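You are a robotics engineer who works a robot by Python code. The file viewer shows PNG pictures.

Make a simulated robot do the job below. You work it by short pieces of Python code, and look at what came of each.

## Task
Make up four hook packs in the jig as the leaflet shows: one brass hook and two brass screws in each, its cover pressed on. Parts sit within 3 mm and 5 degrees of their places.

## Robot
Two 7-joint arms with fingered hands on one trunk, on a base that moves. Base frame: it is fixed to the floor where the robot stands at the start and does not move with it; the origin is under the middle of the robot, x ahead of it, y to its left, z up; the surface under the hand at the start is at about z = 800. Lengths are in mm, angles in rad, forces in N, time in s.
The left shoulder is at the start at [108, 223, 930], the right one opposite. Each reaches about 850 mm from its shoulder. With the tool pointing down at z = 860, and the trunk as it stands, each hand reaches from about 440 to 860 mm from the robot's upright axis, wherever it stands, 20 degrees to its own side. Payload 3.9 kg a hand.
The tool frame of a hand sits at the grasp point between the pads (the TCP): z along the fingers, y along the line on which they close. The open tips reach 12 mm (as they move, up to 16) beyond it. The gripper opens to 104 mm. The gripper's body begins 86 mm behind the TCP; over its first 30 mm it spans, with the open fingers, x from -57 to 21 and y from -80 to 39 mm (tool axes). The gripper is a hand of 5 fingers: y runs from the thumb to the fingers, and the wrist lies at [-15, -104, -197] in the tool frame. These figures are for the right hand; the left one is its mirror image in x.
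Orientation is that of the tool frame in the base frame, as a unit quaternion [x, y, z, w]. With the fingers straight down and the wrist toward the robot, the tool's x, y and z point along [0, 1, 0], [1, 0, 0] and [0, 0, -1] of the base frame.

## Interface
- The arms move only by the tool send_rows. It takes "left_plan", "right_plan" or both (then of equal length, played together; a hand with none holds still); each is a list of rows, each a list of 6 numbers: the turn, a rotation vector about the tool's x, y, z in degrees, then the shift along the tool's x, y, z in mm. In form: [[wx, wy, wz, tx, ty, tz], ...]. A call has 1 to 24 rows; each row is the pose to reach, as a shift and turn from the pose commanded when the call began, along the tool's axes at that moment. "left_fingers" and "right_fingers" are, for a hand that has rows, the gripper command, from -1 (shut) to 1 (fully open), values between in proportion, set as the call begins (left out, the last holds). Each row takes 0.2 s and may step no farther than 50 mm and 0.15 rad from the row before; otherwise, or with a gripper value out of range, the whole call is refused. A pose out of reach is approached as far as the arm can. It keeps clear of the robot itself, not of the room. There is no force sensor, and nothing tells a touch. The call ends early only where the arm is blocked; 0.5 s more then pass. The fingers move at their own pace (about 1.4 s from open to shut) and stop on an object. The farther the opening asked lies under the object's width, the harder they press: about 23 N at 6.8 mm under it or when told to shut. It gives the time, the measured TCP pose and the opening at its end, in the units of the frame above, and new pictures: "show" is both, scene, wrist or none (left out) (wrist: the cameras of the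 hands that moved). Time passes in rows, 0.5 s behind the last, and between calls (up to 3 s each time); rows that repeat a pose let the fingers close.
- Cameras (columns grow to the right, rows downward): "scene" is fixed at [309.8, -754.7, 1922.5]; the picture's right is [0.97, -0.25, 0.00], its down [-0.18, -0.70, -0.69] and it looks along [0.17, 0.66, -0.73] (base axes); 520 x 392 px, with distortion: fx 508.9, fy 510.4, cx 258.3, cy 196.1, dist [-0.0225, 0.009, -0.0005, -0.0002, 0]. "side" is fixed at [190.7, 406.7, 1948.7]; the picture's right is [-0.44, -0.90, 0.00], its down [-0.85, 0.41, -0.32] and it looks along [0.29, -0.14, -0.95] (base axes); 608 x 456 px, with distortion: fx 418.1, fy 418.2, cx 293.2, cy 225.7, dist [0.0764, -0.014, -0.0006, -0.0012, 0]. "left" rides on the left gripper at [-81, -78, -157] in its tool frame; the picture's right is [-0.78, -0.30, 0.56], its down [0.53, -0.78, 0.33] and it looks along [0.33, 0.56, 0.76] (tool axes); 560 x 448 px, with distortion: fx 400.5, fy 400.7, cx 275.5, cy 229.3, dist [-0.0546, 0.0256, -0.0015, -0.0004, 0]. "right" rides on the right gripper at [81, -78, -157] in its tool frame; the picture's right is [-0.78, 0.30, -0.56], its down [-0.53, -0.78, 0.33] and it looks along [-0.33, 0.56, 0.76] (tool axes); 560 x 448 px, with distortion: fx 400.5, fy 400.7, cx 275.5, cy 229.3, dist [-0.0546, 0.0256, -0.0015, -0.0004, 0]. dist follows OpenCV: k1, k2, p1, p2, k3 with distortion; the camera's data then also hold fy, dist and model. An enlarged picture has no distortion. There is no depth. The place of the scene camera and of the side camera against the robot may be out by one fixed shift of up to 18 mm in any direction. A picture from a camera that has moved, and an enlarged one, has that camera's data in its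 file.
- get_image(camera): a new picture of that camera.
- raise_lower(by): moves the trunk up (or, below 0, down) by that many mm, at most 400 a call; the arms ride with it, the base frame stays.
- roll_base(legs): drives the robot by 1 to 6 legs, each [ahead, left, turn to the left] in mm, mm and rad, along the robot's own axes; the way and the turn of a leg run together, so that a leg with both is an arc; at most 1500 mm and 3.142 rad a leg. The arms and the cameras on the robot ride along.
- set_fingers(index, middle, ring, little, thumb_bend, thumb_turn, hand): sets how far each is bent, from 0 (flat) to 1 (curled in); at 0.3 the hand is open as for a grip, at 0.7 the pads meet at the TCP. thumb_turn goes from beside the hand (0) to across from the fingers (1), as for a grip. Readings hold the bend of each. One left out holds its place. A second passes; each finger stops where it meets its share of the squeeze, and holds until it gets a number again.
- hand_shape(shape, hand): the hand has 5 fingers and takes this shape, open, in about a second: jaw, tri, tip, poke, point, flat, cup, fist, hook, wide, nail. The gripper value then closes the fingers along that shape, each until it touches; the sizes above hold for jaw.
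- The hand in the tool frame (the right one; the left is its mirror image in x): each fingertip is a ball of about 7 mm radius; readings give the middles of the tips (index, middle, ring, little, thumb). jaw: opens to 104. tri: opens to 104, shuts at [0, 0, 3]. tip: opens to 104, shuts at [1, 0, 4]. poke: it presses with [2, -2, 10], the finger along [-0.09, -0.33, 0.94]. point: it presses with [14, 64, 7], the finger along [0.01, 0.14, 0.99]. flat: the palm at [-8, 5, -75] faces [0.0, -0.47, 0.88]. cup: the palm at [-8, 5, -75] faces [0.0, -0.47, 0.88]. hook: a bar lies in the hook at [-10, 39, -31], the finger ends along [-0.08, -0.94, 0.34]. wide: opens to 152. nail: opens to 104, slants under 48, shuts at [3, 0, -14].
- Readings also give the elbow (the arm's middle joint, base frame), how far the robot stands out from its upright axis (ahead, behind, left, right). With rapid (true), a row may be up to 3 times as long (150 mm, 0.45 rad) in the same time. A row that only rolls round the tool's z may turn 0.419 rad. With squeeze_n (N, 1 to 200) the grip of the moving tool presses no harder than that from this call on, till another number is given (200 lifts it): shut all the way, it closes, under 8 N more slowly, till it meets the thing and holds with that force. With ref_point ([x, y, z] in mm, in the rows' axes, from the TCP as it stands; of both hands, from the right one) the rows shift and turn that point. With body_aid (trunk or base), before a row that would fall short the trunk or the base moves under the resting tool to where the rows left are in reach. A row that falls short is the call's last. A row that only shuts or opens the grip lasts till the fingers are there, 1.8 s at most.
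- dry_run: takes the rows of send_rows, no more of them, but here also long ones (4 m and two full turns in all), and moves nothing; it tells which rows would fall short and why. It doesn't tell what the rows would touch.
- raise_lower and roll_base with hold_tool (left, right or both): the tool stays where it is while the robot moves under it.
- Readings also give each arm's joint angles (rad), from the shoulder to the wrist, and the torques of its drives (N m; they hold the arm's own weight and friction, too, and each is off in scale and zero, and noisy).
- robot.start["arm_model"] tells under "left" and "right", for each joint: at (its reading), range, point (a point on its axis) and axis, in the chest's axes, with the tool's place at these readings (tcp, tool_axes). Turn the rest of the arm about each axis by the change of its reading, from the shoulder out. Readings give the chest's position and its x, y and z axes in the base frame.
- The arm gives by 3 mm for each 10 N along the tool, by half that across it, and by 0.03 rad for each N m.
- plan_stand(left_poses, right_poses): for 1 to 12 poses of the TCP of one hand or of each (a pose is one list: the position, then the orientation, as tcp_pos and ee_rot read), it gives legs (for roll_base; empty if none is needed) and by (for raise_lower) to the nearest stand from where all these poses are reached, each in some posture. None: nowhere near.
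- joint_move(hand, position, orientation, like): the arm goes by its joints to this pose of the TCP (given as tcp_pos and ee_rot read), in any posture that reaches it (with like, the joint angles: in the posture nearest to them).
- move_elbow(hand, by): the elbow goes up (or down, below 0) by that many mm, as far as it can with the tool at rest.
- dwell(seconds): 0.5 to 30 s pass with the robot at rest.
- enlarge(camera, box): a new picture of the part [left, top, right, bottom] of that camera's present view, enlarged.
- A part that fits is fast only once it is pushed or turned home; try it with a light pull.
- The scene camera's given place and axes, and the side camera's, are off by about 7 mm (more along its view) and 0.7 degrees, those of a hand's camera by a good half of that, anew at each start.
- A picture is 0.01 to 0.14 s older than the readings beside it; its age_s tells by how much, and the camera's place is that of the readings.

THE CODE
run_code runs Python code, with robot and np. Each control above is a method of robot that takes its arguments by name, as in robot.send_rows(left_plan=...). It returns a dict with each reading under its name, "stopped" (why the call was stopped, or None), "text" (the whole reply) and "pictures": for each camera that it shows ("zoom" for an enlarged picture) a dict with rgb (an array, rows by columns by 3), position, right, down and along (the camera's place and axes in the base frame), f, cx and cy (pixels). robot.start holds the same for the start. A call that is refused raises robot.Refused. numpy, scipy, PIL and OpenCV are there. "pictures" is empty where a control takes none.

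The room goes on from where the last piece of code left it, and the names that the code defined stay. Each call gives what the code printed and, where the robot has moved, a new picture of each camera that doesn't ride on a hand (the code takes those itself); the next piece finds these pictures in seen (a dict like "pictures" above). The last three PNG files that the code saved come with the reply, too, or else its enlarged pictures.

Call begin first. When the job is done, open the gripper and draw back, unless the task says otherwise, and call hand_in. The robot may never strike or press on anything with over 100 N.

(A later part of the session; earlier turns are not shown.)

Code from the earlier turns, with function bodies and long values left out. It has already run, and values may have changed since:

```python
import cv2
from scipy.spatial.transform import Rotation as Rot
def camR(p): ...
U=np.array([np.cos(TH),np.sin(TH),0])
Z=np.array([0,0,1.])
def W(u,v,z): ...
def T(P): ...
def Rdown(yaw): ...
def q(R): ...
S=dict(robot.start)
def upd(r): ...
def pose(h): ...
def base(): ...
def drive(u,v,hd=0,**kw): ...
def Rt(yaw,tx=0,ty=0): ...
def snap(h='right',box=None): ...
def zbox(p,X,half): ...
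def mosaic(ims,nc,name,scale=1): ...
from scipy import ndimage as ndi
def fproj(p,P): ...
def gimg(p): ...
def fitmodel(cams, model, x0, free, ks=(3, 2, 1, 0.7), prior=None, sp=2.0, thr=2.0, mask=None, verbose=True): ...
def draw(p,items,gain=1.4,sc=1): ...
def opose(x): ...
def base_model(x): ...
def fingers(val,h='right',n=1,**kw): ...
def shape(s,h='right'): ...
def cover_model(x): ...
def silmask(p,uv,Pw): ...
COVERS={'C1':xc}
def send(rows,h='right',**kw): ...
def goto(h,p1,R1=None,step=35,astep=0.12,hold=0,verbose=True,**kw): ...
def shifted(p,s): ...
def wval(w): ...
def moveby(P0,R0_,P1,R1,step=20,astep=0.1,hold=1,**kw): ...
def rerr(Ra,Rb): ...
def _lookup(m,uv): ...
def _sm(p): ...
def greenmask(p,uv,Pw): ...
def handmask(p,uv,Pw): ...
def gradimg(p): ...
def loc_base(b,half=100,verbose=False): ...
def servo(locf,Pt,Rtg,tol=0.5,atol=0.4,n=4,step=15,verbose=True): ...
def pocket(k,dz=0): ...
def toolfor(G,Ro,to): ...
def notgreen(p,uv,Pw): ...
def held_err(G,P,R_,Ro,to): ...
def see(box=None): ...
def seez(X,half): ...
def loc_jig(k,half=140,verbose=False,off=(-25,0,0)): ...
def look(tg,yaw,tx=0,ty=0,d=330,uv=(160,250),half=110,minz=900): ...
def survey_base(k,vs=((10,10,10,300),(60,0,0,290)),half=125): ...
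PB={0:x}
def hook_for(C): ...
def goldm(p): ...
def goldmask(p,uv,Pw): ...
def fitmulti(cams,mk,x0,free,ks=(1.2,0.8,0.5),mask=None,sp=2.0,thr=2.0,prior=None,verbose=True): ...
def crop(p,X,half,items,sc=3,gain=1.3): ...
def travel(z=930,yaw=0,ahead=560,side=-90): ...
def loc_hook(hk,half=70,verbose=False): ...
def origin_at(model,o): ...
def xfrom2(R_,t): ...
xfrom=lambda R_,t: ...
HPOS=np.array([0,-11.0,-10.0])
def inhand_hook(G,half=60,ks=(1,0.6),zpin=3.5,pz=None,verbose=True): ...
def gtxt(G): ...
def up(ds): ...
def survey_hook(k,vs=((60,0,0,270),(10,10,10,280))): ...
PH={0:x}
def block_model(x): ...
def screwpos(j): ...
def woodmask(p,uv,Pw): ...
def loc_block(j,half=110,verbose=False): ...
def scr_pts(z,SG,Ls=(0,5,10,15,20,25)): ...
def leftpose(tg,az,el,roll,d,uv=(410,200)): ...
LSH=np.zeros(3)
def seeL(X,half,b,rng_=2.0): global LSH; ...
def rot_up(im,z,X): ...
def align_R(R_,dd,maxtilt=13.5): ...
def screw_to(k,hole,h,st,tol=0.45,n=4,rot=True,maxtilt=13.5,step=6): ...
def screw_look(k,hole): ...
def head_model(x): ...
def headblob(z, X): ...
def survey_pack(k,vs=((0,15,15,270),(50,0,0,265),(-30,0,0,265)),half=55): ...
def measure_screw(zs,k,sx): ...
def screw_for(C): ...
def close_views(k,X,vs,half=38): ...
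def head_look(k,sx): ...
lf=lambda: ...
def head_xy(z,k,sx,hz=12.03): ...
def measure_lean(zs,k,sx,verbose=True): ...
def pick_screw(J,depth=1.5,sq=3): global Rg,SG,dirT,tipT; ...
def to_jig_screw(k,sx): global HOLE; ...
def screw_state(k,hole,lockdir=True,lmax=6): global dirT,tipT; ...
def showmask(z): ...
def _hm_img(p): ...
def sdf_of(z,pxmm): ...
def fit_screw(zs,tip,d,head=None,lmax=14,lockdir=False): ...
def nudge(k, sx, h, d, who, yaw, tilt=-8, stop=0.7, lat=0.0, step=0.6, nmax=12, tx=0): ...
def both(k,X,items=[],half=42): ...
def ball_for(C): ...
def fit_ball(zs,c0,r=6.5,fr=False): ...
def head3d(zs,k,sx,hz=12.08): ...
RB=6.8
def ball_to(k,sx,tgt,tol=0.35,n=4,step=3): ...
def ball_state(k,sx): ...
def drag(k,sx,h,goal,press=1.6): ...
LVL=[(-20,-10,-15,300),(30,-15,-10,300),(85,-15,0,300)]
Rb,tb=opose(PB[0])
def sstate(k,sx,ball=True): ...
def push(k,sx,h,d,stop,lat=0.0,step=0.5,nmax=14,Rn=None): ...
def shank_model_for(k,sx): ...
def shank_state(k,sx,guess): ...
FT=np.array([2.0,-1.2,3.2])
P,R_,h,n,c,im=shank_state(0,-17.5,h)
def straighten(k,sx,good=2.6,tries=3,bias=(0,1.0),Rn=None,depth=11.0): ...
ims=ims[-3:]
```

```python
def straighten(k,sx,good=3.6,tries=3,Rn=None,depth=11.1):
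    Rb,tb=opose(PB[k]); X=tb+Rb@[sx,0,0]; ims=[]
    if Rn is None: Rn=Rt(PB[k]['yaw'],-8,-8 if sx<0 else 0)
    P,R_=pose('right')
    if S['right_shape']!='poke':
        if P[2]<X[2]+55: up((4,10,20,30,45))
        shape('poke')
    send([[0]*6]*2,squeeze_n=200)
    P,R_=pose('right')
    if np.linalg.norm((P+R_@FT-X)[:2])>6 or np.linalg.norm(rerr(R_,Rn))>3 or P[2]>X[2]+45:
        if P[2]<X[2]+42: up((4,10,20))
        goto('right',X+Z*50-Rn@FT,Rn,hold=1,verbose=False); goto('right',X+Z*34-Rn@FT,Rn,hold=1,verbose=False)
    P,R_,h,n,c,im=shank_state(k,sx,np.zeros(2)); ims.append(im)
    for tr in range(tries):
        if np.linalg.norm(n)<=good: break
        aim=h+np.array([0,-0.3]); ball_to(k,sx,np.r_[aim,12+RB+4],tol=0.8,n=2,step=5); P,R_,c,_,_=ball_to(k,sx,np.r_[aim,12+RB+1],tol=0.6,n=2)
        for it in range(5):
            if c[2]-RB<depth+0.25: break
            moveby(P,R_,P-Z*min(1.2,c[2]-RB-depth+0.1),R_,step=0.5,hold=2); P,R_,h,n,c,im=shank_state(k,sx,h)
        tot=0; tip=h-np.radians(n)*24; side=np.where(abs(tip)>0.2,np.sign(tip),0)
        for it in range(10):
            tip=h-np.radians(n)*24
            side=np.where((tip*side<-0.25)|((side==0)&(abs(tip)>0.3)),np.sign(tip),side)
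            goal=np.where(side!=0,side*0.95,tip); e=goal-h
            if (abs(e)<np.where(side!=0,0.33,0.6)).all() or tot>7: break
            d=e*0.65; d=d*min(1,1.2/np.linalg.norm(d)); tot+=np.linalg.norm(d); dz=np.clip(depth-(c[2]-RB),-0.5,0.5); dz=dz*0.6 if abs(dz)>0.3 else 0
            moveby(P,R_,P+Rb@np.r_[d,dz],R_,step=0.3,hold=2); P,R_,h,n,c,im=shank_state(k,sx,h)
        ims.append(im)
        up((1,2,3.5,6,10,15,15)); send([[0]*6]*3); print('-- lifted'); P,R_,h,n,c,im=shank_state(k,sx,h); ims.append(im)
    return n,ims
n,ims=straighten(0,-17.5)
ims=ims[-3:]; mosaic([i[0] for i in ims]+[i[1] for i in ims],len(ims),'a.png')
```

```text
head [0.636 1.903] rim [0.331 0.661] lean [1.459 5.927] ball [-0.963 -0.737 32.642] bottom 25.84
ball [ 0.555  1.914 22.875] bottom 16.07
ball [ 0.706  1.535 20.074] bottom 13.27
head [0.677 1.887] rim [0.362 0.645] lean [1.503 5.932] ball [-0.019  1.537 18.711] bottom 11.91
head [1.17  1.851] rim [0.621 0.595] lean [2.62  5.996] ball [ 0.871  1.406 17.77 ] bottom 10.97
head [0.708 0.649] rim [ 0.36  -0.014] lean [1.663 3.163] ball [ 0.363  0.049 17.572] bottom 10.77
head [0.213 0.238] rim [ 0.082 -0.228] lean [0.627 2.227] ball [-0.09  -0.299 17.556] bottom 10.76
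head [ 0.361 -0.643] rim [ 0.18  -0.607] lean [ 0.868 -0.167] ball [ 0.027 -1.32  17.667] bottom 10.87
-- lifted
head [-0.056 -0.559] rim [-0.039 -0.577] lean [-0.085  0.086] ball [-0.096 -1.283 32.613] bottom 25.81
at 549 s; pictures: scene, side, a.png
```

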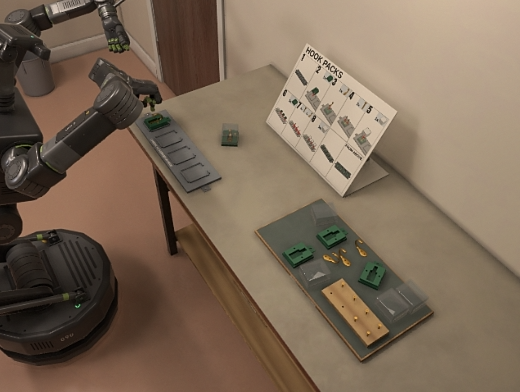

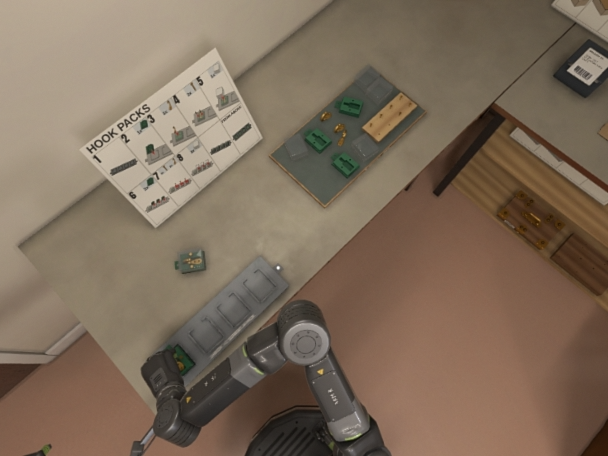

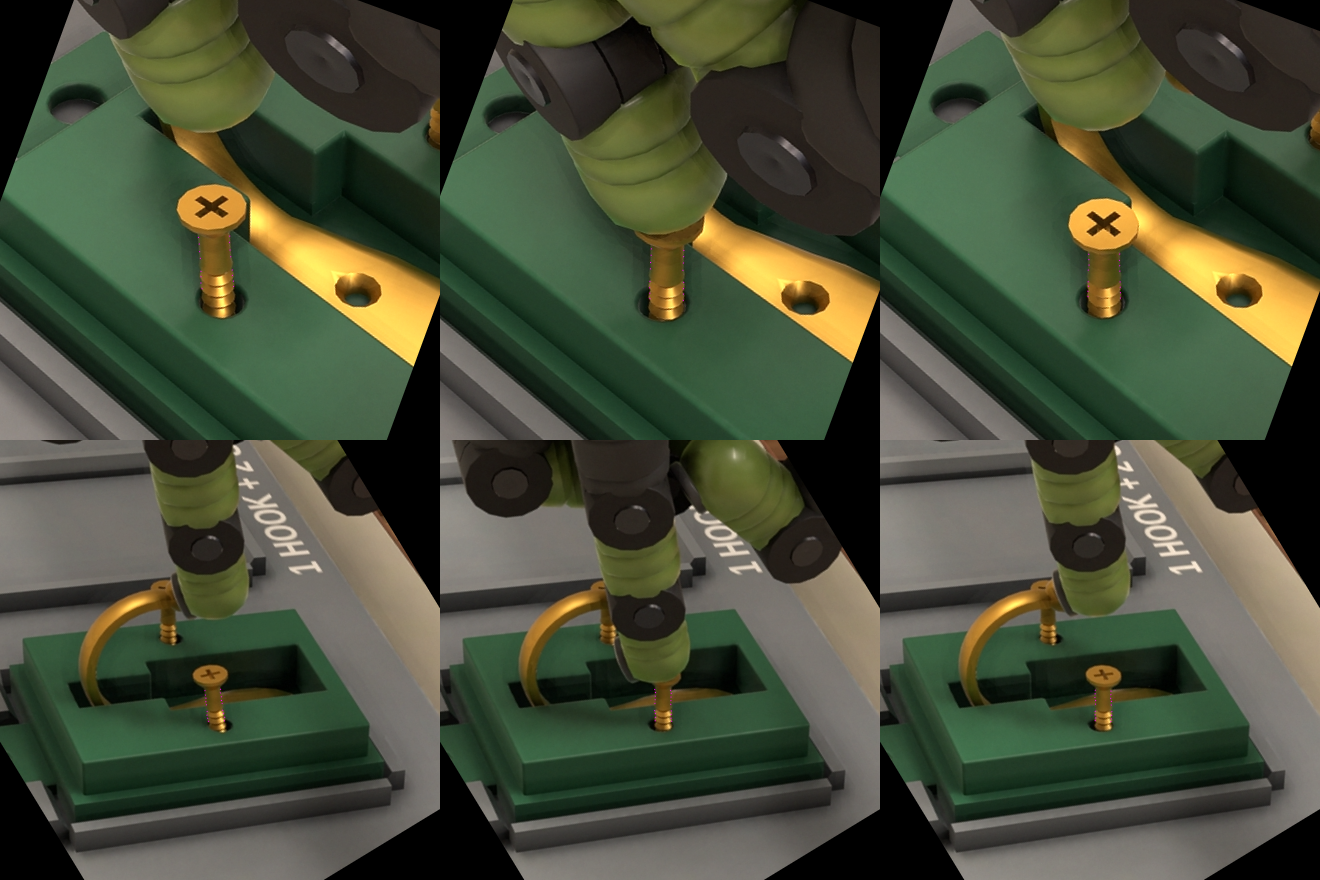

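```python
def straighten(k,sx,tries=3,Rn=None,depth=11.1,tipok=0.33,good=4.0,quiet=False):
    Rb,tb=opose(PB[k]); X=tb+Rb@[sx,0,0]; ims=[]
    if Rn is None: Rn=Rt(PB[k]['yaw'],-8,-8 if sx<0 else 0)
    P,R_=pose('right')
    if S['right_shape']!='poke':
        if P[2]<X[2]+55: up((4,10,20,30,45))
        shape('poke')
    send([[0]*6]*2,squeeze_n=200)
    P,R_=pose('right')
    if np.linalg.norm((P+R_@FT-X)[:2])>6 or np.linalg.norm(rerr(R_,Rn))>3 or P[2]>X[2]+45:
        if P[2]<X[2]+42: up((4,10,20))
        goto('right',X+Z*50-Rn@FT,Rn,hold=1,verbose=False); goto('right',X+Z*34-Rn@FT,Rn,hold=1,verbose=False)
    P,R_,h,n,c,im=shank_state(k,sx,np.zeros(2)); ims.append(im)
    tipof=lambda h,n: h-np.radians(n)*24
    for tr in range(tries):
        if np.linalg.norm(n)<=good and abs(tipof(h,n)).max()<=tipok: break
        aim=h+np.array([0,-0.3]); ball_to(k,sx,np.r_[aim,12+RB+4],tol=0.8,n=2,step=5); P,R_,c,_,_=ball_to(k,sx,np.r_[aim,12+RB+1],tol=0.6,n=2)
        for it in range(5):
            if c[2]-RB<depth+0.25: break
            moveby(P,R_,P-Z*min(1.2,c[2]-RB-depth+0.1),R_,step=0.5,hold=2); P,R_,h,n,c,im=shank_state(k,sx,h)
        tot=0
        for it in range(14):
            tip=tipof(h,n); side=np.where(abs(tip)>0.24,np.sign(tip),0)
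            # axes whose point is off: lever it to the middle; the others: stay between upright and the wall
            goal=np.where(side!=0,side*1.2,np.clip(h,-1.15,1.15)); 
            if not side.any() and abs(h).min()>0.9: j=abs(h).argmin(); goal[j]=np.sign(h[j])*0.4
            e=goal-h
            if (not side.any() and np.linalg.norm(n)<3.7) or tot>9: break
            d=e*0.6; nd=np.linalg.norm(d); d=d*np.clip(nd,0.25,1.1)/max(nd,1e-6); tot+=np.linalg.norm(d); dz=np.clip(depth-(c[2]-RB),-0.5,0.5); dz=dz*0.6 if abs(dz)>0.3 else 0
            moveby(P,R_,P+Rb@np.r_[d,dz],R_,step=0.3,hold=2); P,R_,h,n,c,im=shank_state(k,sx,h)
        ims.append(im)
        up((1,2,3.5,6,10,15,15)); send([[0]*6]*3); print('-- lifted'); P,R_,h,n,c,im=shank_state(k,sx,h); ims.append(im)
    print('RESULT lean %.1f'%np.linalg.norm(n),'tip',tipof(h,n))
    return n,ims
n,ims=straighten(0,-17.5,tries=2)
ims=ims[-3:]; mosaic([i[0] for i in ims]+[i[1] for i in ims],len(ims),'a.png')
```

```text
head [-0.037 -0.534] rim [-0.053 -0.579] lean [0.076 0.216] ball [-0.099 -1.284 32.562] bottom 25.76
ball [-0.79  -1.207 22.86 ] bottom 16.06
ball [ 0.048 -1.528 19.222] bottom 12.42
head [ 0.052 -0.612] rim [-0.022 -0.591] lean [ 0.352 -0.103] ball [ 0.19  -0.925 18.358] bottom 11.56
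head [-0.001 -0.522] rim [-0.061 -0.58 ] lean [0.284 0.279] ball [ 0.104 -1.062 18.345] bottom 11.54
head [-0.722 -0.64 ] rim [-0.335 -0.606] lean [-1.85  -0.164] ball [-0.429 -1.471 17.512] bottom 10.71
head [-0.788 -0.66 ] rim [-0.32  -0.615] lean [-2.232 -0.218] ball [-0.455 -1.469 17.417] bottom 10.62
head [-0.515 -0.726] rim [-0.268 -0.621] lean [-1.177 -0.5  ] ball [-0.205 -1.951 18.228] bottom 11.43
head [ 0.034 -0.851] rim [-0.016 -0.625] lean [ 0.242 -1.08 ] ball [ 0.384 -2.209 18.031] bottom 11.23
head [-0.338 -0.919] rim [-0.231 -0.632] lean [-0.51  -1.372] ball [-0.201 -2.619 18.131] bottom 11.33
head [-0.398 -0.939] rim [-0.267 -0.635] lean [-0.627 -1.45 ] ball [-0.247 -2.643 18.177] bottom 11.38
head [-0.404 -0.938] rim [-0.257 -0.633] lean [-0.703 -1.457] ball [-0.239 -2.642 18.188] bottom 11.39
head [-0.392 -0.944] rim [-0.25  -0.627] lean [-0.679 -1.514] ball [-0.234 -2.644 18.213] bottom 11.41
head [-0.136 -1.387] rim [-0.202 -0.66 ] lean [ 0.316 -3.467] ball [ 0.024 -3.585 17.399] bottom 10.60
head [-0.559 -1.469] rim [-0.362 -0.63 ] lean [-0.939 -4.008] ball [-0.492 -3.583 17.67 ] bottom 10.87
head [-0.902 -2.051] rim [-0.38  -0.595] lean [-2.493 -6.948] ball [-0.6   -3.203 17.787] bottom 10.99
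head [-0.528  0.625] rim [-0.228  0.592] lean [-1.433  0.158] ball [-0.683 -1.915 17.709] bottom 10.91
head [-0.487  0.58 ] rim [-0.208  0.573] lean [-1.334  0.031] ball [-0.663 -1.96  17.708] bottom 10.91
head [-0.534  0.732] rim [-0.243  0.613] lean [-1.387  0.569] ball [-0.737 -1.575 17.785] bottom 10.98
head [-0.617  1.048] rim [-0.244  0.621] lean [-1.778  2.036] ball [-0.856 -1.218 17.811] bottom 11.01
-- lifted
head [-0.934  1.313] rim [-0.396  0.63 ] lean [-2.571  3.259] ball [-0.565 -0.805 32.756] bottom 25.96
ball [-0.687  0.257 22.844] bottom 16.04
ball [-0.838  1.143 19.402] bottom 12.6
head [-0.913  1.339] rim [-0.363  0.55 ] lean [-2.625  3.77 ] ball [-1.502  1.077 18.145] bottom 11.34
head [-0.953  1.332] rim [-0.372  0.549] lean [-2.776  3.742] ball [-1.481  1.116 18.236] bottom 11.44
head [-0.973  1.326] rim [-0.384  0.552] lean [-2.811  3.693] ball [-1.493  1.12  18.231] bottom 11.43
head [-0.198  1.537] rim [0.007 0.646] lean [-0.977  4.258] ball [-0.8    1.393 18.072] bottom 11.27
head [-0.034  0.63 ] rim [0.072 0.162] lean [-0.507  2.235] ball [-0.577  0.476 17.934] bottom 11.13
head [ 0.195 -0.295] rim [ 0.224 -0.322] lean [-0.14  0.13] ball [-0.409 -0.518 17.966] bottom 11.17
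head [ 0.449 -0.804] rim [ 0.321 -0.629] lean [ 0.612 -0.835] ball [-0.095 -1.355 17.855] bottom 11.05
head [ 0.071 -0.401] rim [ 0.12  -0.372] lean [-0.235 -0.138] ball [-0.067 -1.39  17.798] bottom 11.00
head [ 0.032 -0.365] rim [ 0.109 -0.372] lean [-0.368  0.036] ball [-0.089 -1.4   17.798] bottom 11.00
head [ 0.256 -0.69 ] rim [ 0.252 -0.42 ] lean [ 0.019 -1.287] ball [ 0.175 -2.34  17.787] bottom 10.99
head [ 0.991 -0.783] rim [ 0.675 -0.47 ] lean [ 1.505 -1.496] ball [ 0.885 -2.598 17.681] bottom 10.88
head [ 1.039 -0.704] rim [ 0.685 -0.437] lean [ 1.693 -1.274] ball [ 0.921 -2.533 17.712] bottom 10.91
head [ 1.027 -0.716] rim [ 0.678 -0.443] lean [ 1.664 -1.303] ball [ 0.919 -2.536 17.69 ] bottom 10.89
head [ 1.252 -1.035] rim [ 0.734 -0.592] lean [ 2.474 -2.115] ball [ 1.598 -2.73  18.61 ] bottom 11.81
-- lifted
head [ 1.308 -1.009] rim [ 0.765 -0.566] lean [ 2.596 -2.117] ball [ 0.86  -2.864 33.37 ] bottom 26.57
RESULT lean 3.4 tip [ 0.221 -0.122]
at 596 s; pictures: scene, side, a.png
```

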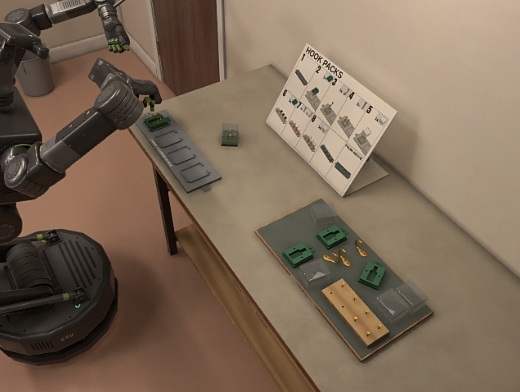

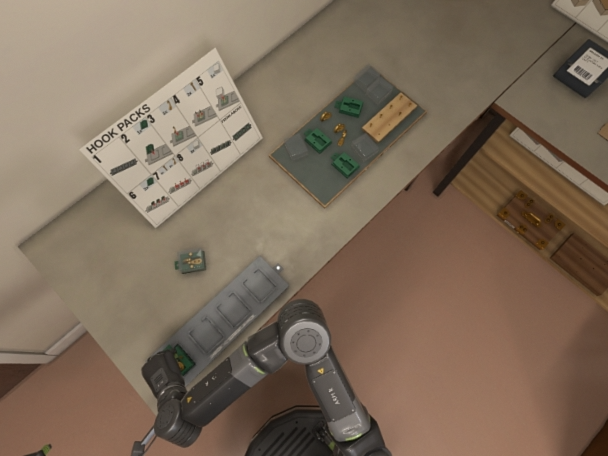

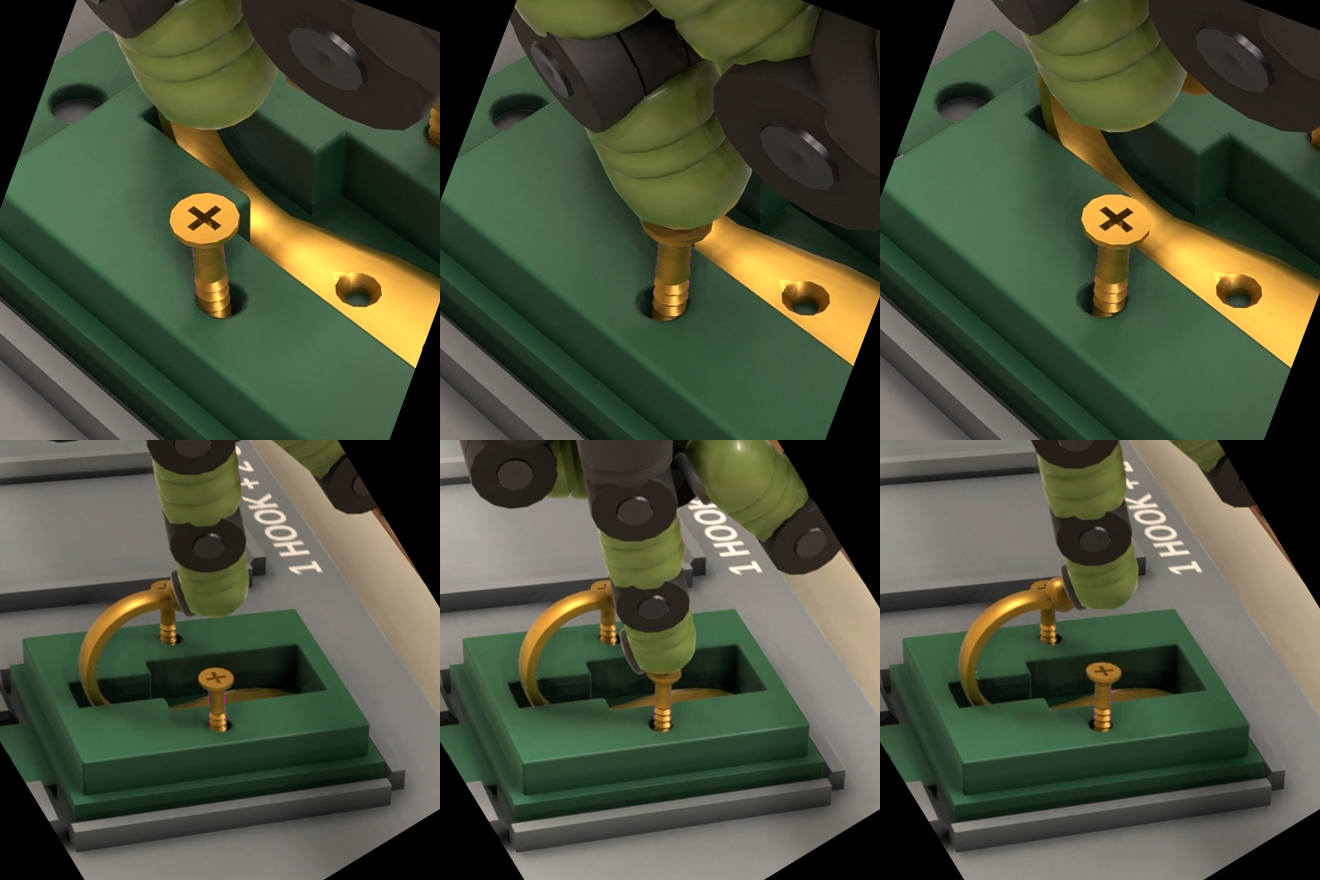

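```python
def check_pack(k,vs=None,hook=True,screws=(-17.5,17.5)):
    Rb,tb=opose(PB[k]); zs=close_views(k,tb+Z*6,vs or LVL,half=54)
    xb=fitmodel(zs,base_model,PB[k],['u','v','z','yaw'],ks=(0.8,0.5),mask=greenmask,verbose=False); PB[k]=dict(PB[k],yaw=xb['yaw']); print('base yaw %.2f'%xb['yaw']); Rb,tb=opose(PB[k])
    xs_=[measure_lean(zs,k,sx) for sx in screws]; x=None
    if hook:
        x=fitmulti(zs,hook_for,PH.get(k,xfrom(Rb,tb+Rb@HPOS)),['u','v','z','yaw','rx','ry'],ks=(1.5,1,0.6),mask=goldmask,verbose=False); Ro,to=opose(x); PH[k]=x
        print('hook off',Rb.T@(to-tb)-HPOS,np.degrees(Rot.from_matrix(Rb.T@Ro).as_rotvec()))
    return [draw(z,[screw_for(z['position'])(xx) for xx in xs_]+([hook_for(z['position'])(x)] if x else [])) for z in zs]
up((8,16,28,40,40)); mosaic(check_pack(0),3,'a.png')
```

```text
base yaw 0.33
screw 0 -17.5 head [ 1.115 -1.068 12.147] lean [ 1.876 -2.157] = 2.9 deg rim [ 0.722 -0.617] tip [ 0.329 -0.165] views 3 [0.061 0.072]
screw 0 17.5 head [ 0.114  0.621 12.164] lean [-0.258  0.254] = 0.4 deg rim [0.168 0.567] tip [0.222 0.514] views 3 [0.069 0.082]
hook off [-0.994  0.599 -0.126] [ 0.06  -0.114  1.   ]
at 603 s; pictures: scene, side, a.png
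```

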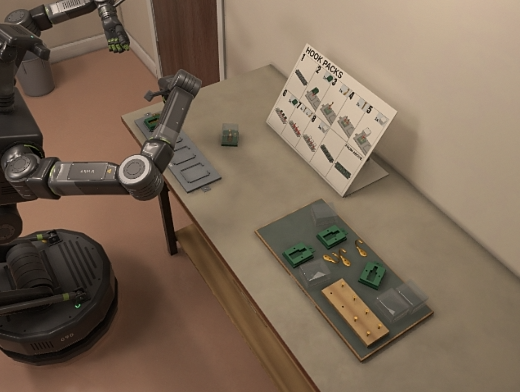

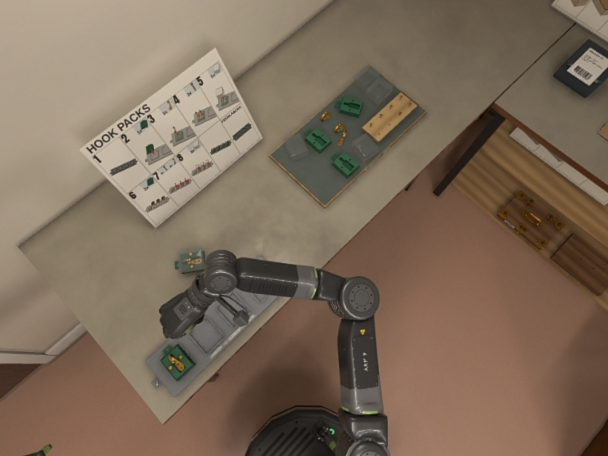

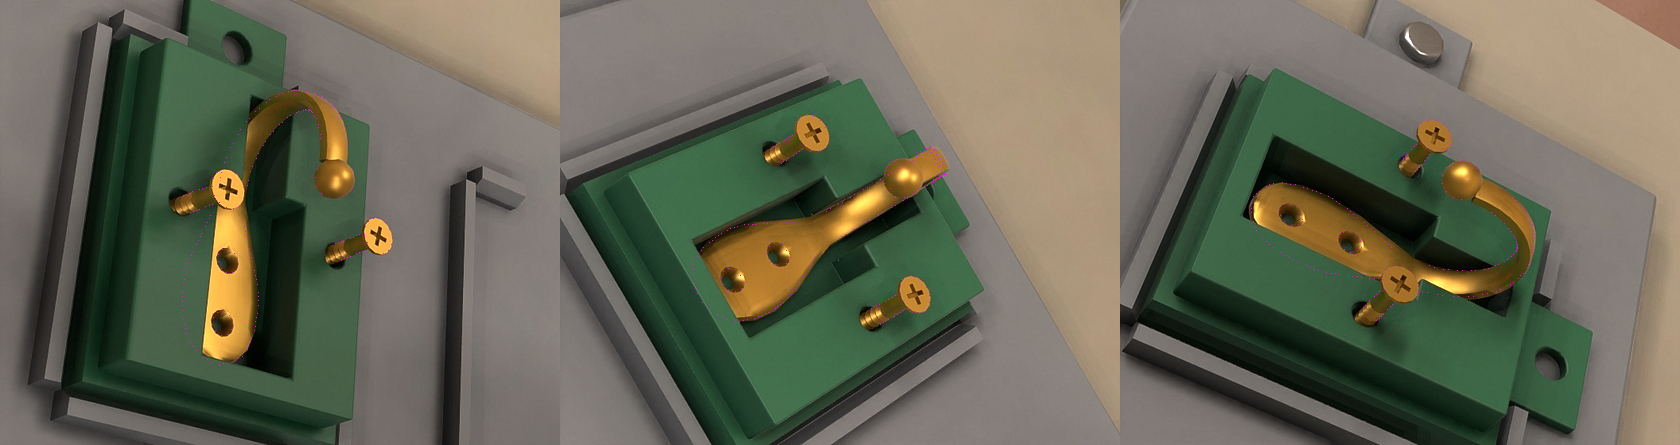

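```python
n,ims=straighten(0,17.5,tries=2)
ims=ims[-3:]; mosaic([i[0] for i in ims]+[i[1] for i in ims],len(ims),'a.png')
```

```text
head [0.103 0.552] rim [0.249 0.687] lean [-0.698 -0.64 ] ball [ 1.111  0.884 33.693] bottom 26.89
ball [-0.375  0.95  23.077] bottom 16.28
ball [ 0.031  0.254 19.629] bottom 12.83
head [0.21  0.504] rim [0.288 0.656] lean [-0.375 -0.726] ball [-0.075  0.586 18.704] bottom 11.90
head [0.465 0.198] rim [0.393 0.449] lean [ 0.342 -1.197] ball [ 0.046  0.153 17.791] bottom 10.99
head [0.518 0.443] rim [0.51  0.461] lean [ 0.038 -0.087] ball [ 0.14   0.503 17.867] bottom 11.07
head [0.988 0.625] rim [0.792 0.623] lean [0.938 0.013] ball [ 0.842  0.861 17.833] bottom 11.03
head [1.273 1.277] rim [0.721 0.64 ] lean [2.638 3.044] ball [ 0.698  1.232 17.781] bottom 10.98
head [1.008 1.471] rim [0.717 0.693] lean [1.389 3.717] ball [ 0.594  1.657 17.811] bottom 11.01
head [0.988 1.463] rim [0.706 0.682] lean [1.342 3.731] ball [ 0.578  1.637 17.805] bottom 11.01
head [1.012 1.448] rim [0.724 0.694] lean [1.373 3.598] ball [ 0.597  1.635 17.853] bottom 11.05
head [1.057 0.558] rim [0.759 0.335] lean [1.422 1.065] ball [ 0.893  0.73  17.746] bottom 10.95
head [1.07  0.544] rim [0.779 0.332] lean [1.39  1.014] ball [ 0.897  0.685 17.783] bottom 10.98
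head [1.101 0.562] rim [0.777 0.314] lean [1.547 1.181] ball [ 0.857  0.638 17.808] bottom 11.01
head [1.111 0.589] rim [0.778 0.316] lean [1.588 1.308] ball [ 0.865  0.652 17.794] bottom 10.99
head [1.446 1.27 ] rim [0.718 0.434] lean [3.476 3.991] ball [ 1.668  1.023 17.859] bottom 11.06
head [ 1.213 -0.128] rim [ 0.793 -0.053] lean [ 2.004 -0.357] ball [ 1.563 -0.156 17.948] bottom 11.15
head [ 0.714 -0.555] rim [ 0.578 -0.293] lean [ 0.648 -1.251] ball [ 0.991 -0.663 18.079] bottom 11.28
head [ 0.767 -0.51 ] rim [ 0.577 -0.321] lean [ 0.906 -0.903] ball [ 1.02  -0.659 17.959] bottom 11.16
-- lifted
head [ 0.346 -0.662] rim [ 0.328 -0.34 ] lean [ 0.084 -1.538] ball [ 1.273 -0.061 32.502] bottom 25.70
RESULT lean 1.5 tip [ 0.311 -0.018]
at 627 s; pictures: scene, side, a.png
```

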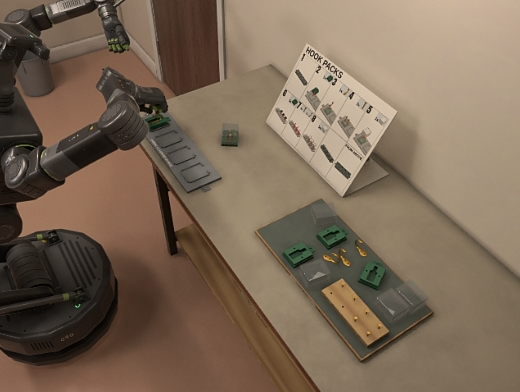

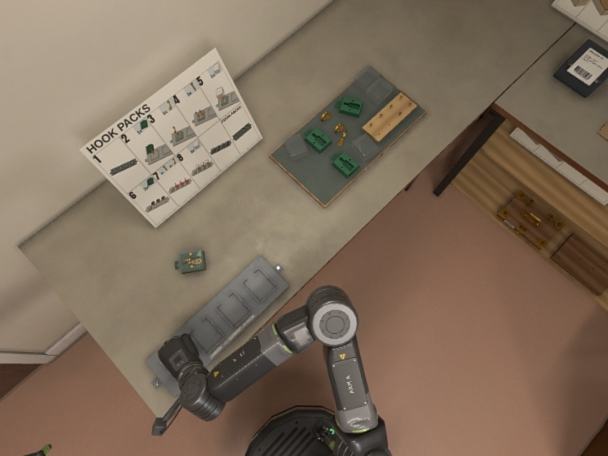

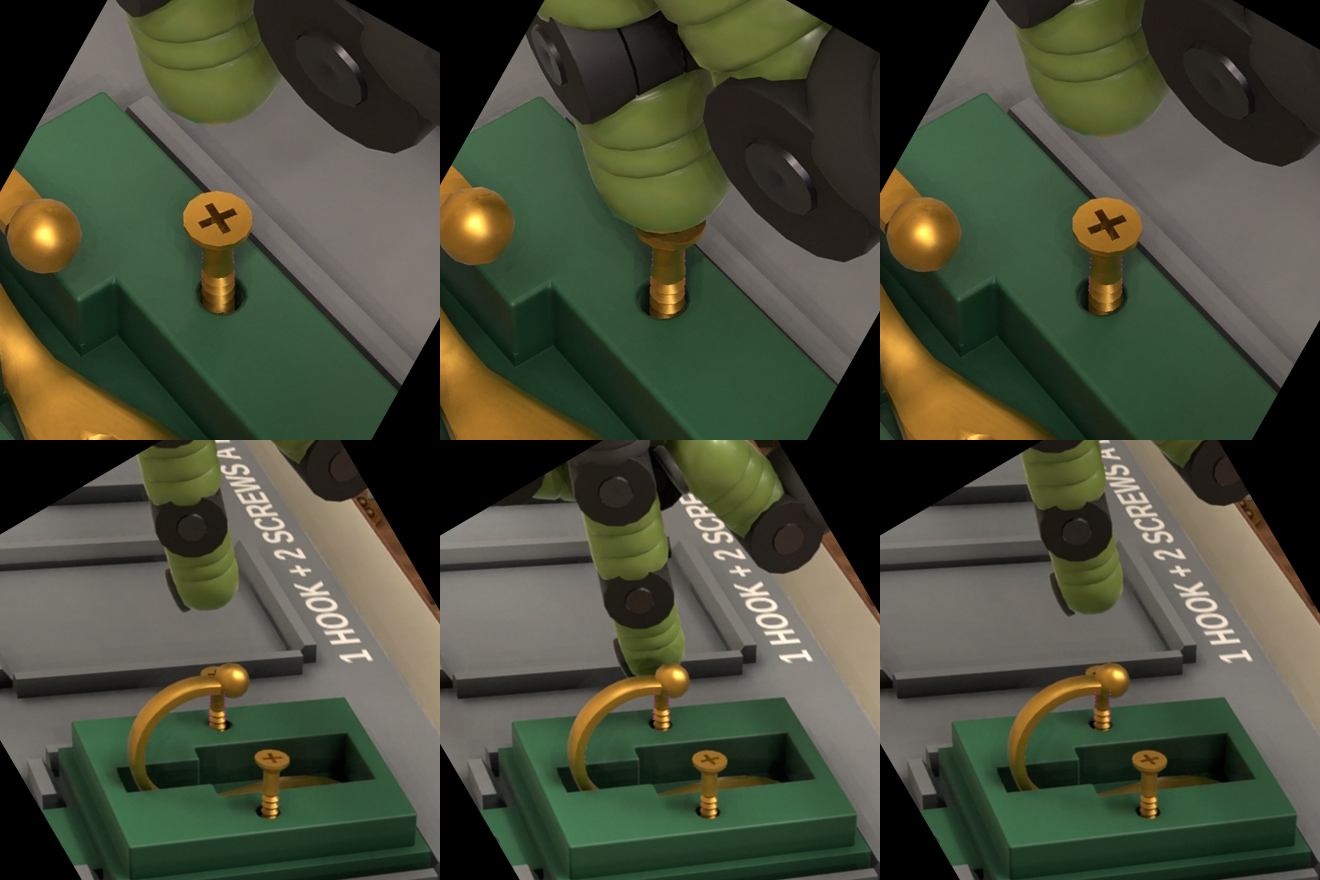

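```python
up((8,16,28,45,60)); travel(side=-55); shape('tri'); fingers(wval(80))
drive(45,-210)
cv=COVERS['C1']; Rc,tc=opose(cv); Rg=Rdown(cv['yaw'])
GZ=37.7-9+3.5
goto('right',tc+Z*(GZ+35),Rg,hold=2)
def covermask(p,uv,Pw):
    if '_cm' not in p:
        g=_sm(p); dk=ndi.binary_opening((g.max(2)<62)&(g[...,1]<g[...,0]*1.0+1),iterations=max(4,int(p['f']/130)))
        p['_cm']=~ndi.binary_dilation(dk|_hm_img(p),iterations=5)
    return _lookup(p['_cm'],uv)
cmask=lambda p,uv,Pw: silmask(p,uv,Pw)&covermask(p,uv,Pw)
def loc_cover(cv,half=130,verbose=False):
    Rc,tc=opose(cv); p,z=seez(tc+Z*20,half)
    x=fitmodel([z],cover_model,cv,['u','v','yaw'],ks=(2,1.2,0.7),mask=cmask,thr=1.0,verbose=verbose); s=tc-opose(x)[1]; p['x']=x
    return p,shifted(z,s),p['tool'][0]+s,p['tool'][1],s
p,z,P,R_,s=loc_cover(cv,verbose=True)
pl=snap('left'); pl=shifted(pl,camR(pl).T@LSH); zl=snap('left',zbox(pl,tc+Z*20,45)); zl=shifted(zl,camR(zl).T@LSH)
mosaic([draw(z,[cover_model(cv)],sc=1.5),draw(zl,[],sc=1.5)],2,'a.png')
```

```text
base [  44.274 -208.38     0.392]
right at [ 599.37  -259.097  877.6  ] err [-0.741 -0.675 -1.6  ] rot err [ 0.     0.    -0.131] w 78.7
fit n 82 inl 79 med 0.043 {'u': 599.65, 'v': -258.23, 'yaw': -9.18}
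at 637 s; pictures: scene, side, a.png
```

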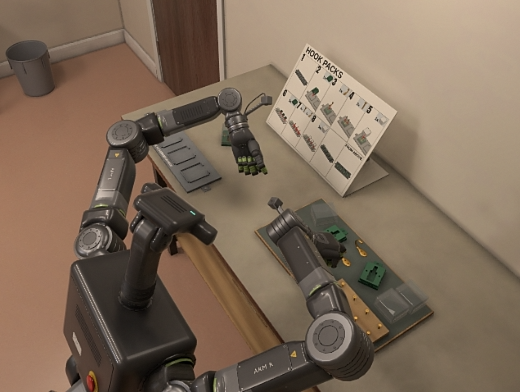

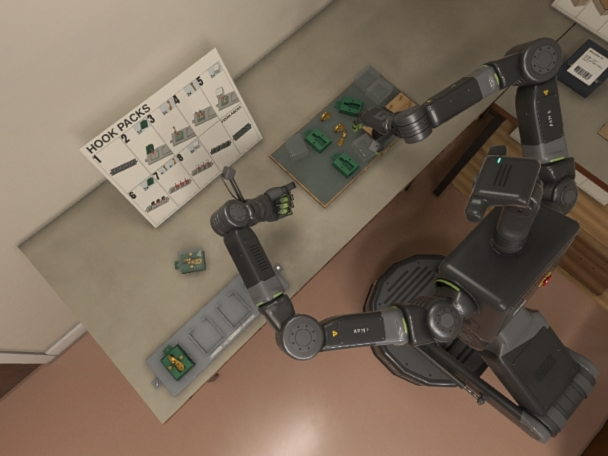

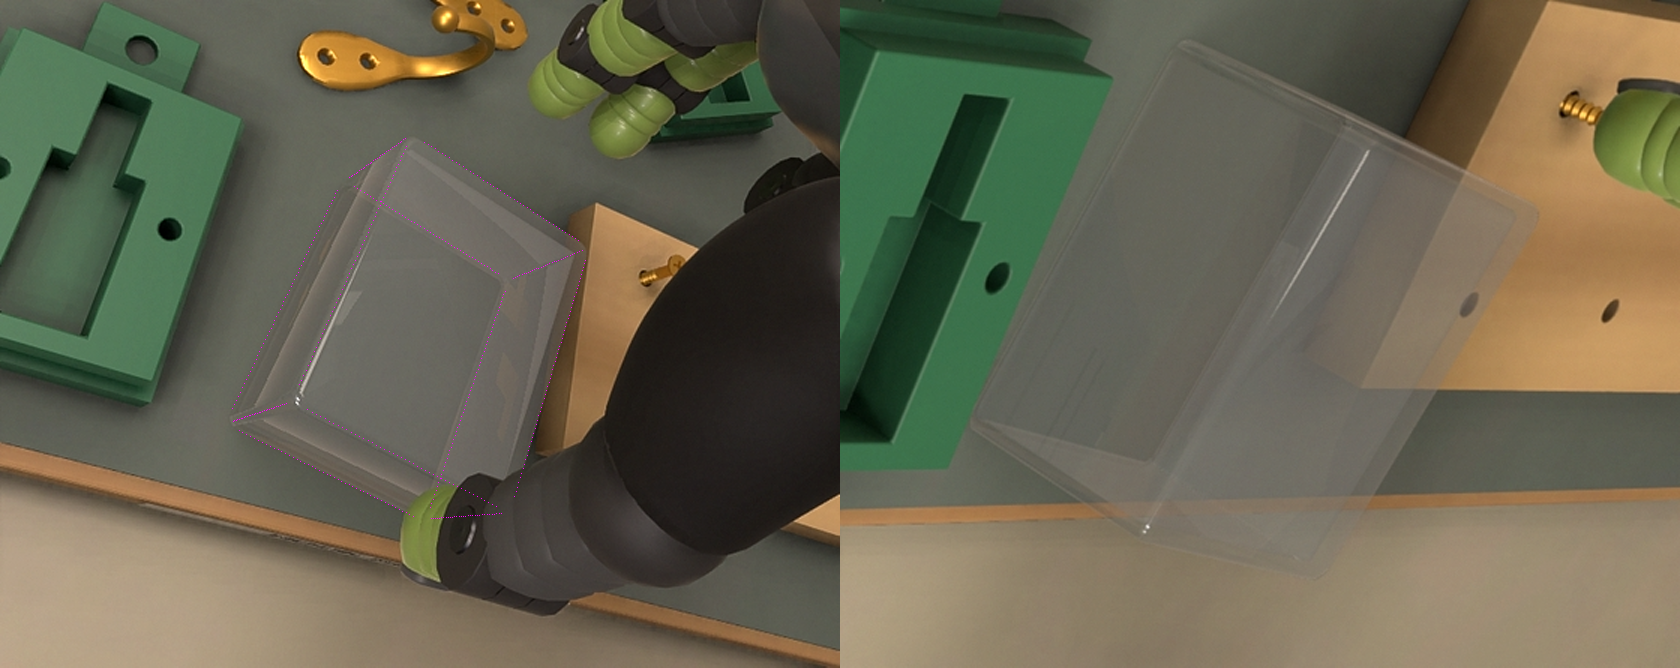

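```python
lf=lambda: loc_cover(cv)
p,z,P,R_,s=servo(lf,tc+Z*(GZ+16),Rg,n=2,tol=0.7); p,z,P,R_,s=servo(lf,tc+Z*GZ,Rg,n=2,step=6,tol=0.6)
G=(R_.T@Rc,R_.T@(tc-P))
fingers(wval(61.5),n=1,squeeze_n=14); send([[0]*6]*4); print(S['right_gripper_width'],S['right_fingertips'])
up((2,5,10,18,28,40,40)); print(S['right_gripper_width'],S['right_fingertips'])
def inhand_cover(G,extra=[],ks=(2,1.2,0.7),pz=None,verbose=True):
    P,R_=pose('right'); p,z=pz or seez(P+R_@(G[1]+G[0]@[0,0,20]),125)
    P,R_=p['tool']; x=xfrom(R_@G[0],P+R_@G[1])
    x=fitmodel([z]+extra,cover_model,x,['u','v','z','yaw','rx','ry'],ks=ks,mask=cmask,thr=1.0,sp=1.0,verbose=verbose)
    Ro,to=opose(x); G2=(R_.T@Ro,R_.T@(to-P))
    if verbose: print('in hand t',G2[1],'change',G2[1]-G[1],np.degrees(Rot.from_matrix(G2[0]@G[0].T).as_rotvec()))
    return G2,p,z,x
G,p,z,x=inhand_cover(G,ks=(4,3,2,1.2,0.7))
mosaic([draw(z,[cover_model(x)],sc=1.5)],1,'a.png')
```

```text
servo it 2 err [0.033 0.525 0.612] [ 0.112  0.062 -0.073] shift [0.27 0.39 0.  ]
servo it 2 err [-2.989  1.124 -0.762] [ 0.004  0.047 -0.043] shift [0.401 0.632 0.   ]
63.0 [[8.9, 39.3, 4.7], [-9.7, 38.5, 4.1], [-24.7, -6.4, -63.1], [-36.0, -6.6, -67.4], [-0.7, -37.6, 2.9]]
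63.0 [[8.9, 39.3, 4.7], [-9.7, 38.5, 4.1], [-24.7, -6.4, -63.1], [-36.0, -6.6, -67.4], [-0.7, -37.6, 2.9]]
fit n 96 inl 93 med 0.035 {'u': 600.07, 'v': -259.84, 'z': 865.69, 'yaw': -8.46, 'rx': 19.8, 'ry': -10.72}
in hand t [-1.568  3.033 18.514] change [ -0.936  -0.123 -12.922] [-19.893 -10.541  -2.583]
at 644 s; pictures: scene, side, a.png
```

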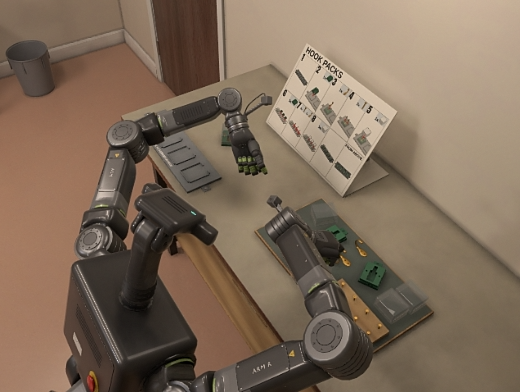

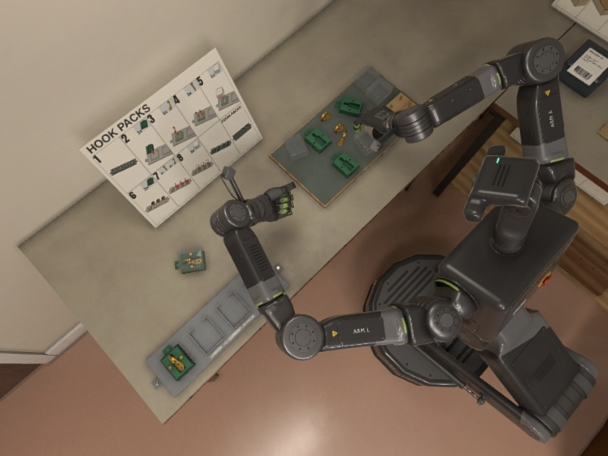

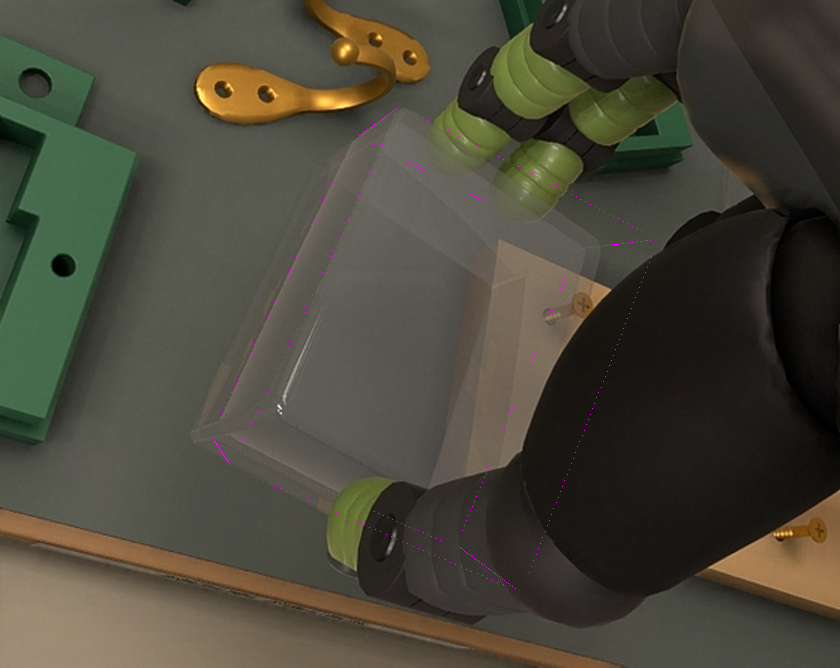

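```python
G=(Rdown(0).T@opose(dict(u=0,v=0,z=0,yaw=0))[0],np.array([0,0.5,31.5]))
up((15,30,45)); b_=base(); goto('right',W(b_[0]+570,b_[1]-50,945),Rdown(0),step=25,verbose=False)
Rb,tb=opose(PB[0]); drive(-38,T(tb)[1]+45)
Pt,Rg=toolfor(G,Rb,tb+U*75+Z*22); goto('right',Pt,Rg,hold=2)
def cover_views(k,G,half=60):
    Rb,tb=opose(PB[k]); p,z,P,R_,s=loc_base(PB[k],half=100); cen=P+R_@(G[1]+G[0]@[0,0,19])
    zc=shifted(see(zbox(p,cen-s,120)),s)
    zb=seeL(tb+Z*5,42,PB[k]); pl=snap('left'); off=zb['position']-pl['position']; pl=shifted(pl,off)
    zl=shifted(snap('left',zbox(pl,cen,48)),off); p=dict(p); p['tool']=(P,R_)
    return p,zc,zl,z,zb
seeL(tb+Z*8,42,PB[0],rng_=5)
p,zc,zl,z,zb=cover_views(0,G); P,R_=p['tool']; x=xfrom(R_@G[0],P+R_@G[1])
mosaic([draw(zc,[cover_model(x)],sc=1.5),draw(zl,[cover_model(x)],sc=1.5),draw(z,[base_model(PB[0])]),draw(zb,[base_model(PB[0])])],2,'a.png')
```

```text
base [-39.595 575.187   0.392]
right at [586.24  533.135 878.6  ] err [-1.633  1.146 -1.064] rot err [ 0.067  0.093 -0.192] w 63.0
at 651 s; pictures: scene, side, a.png
```

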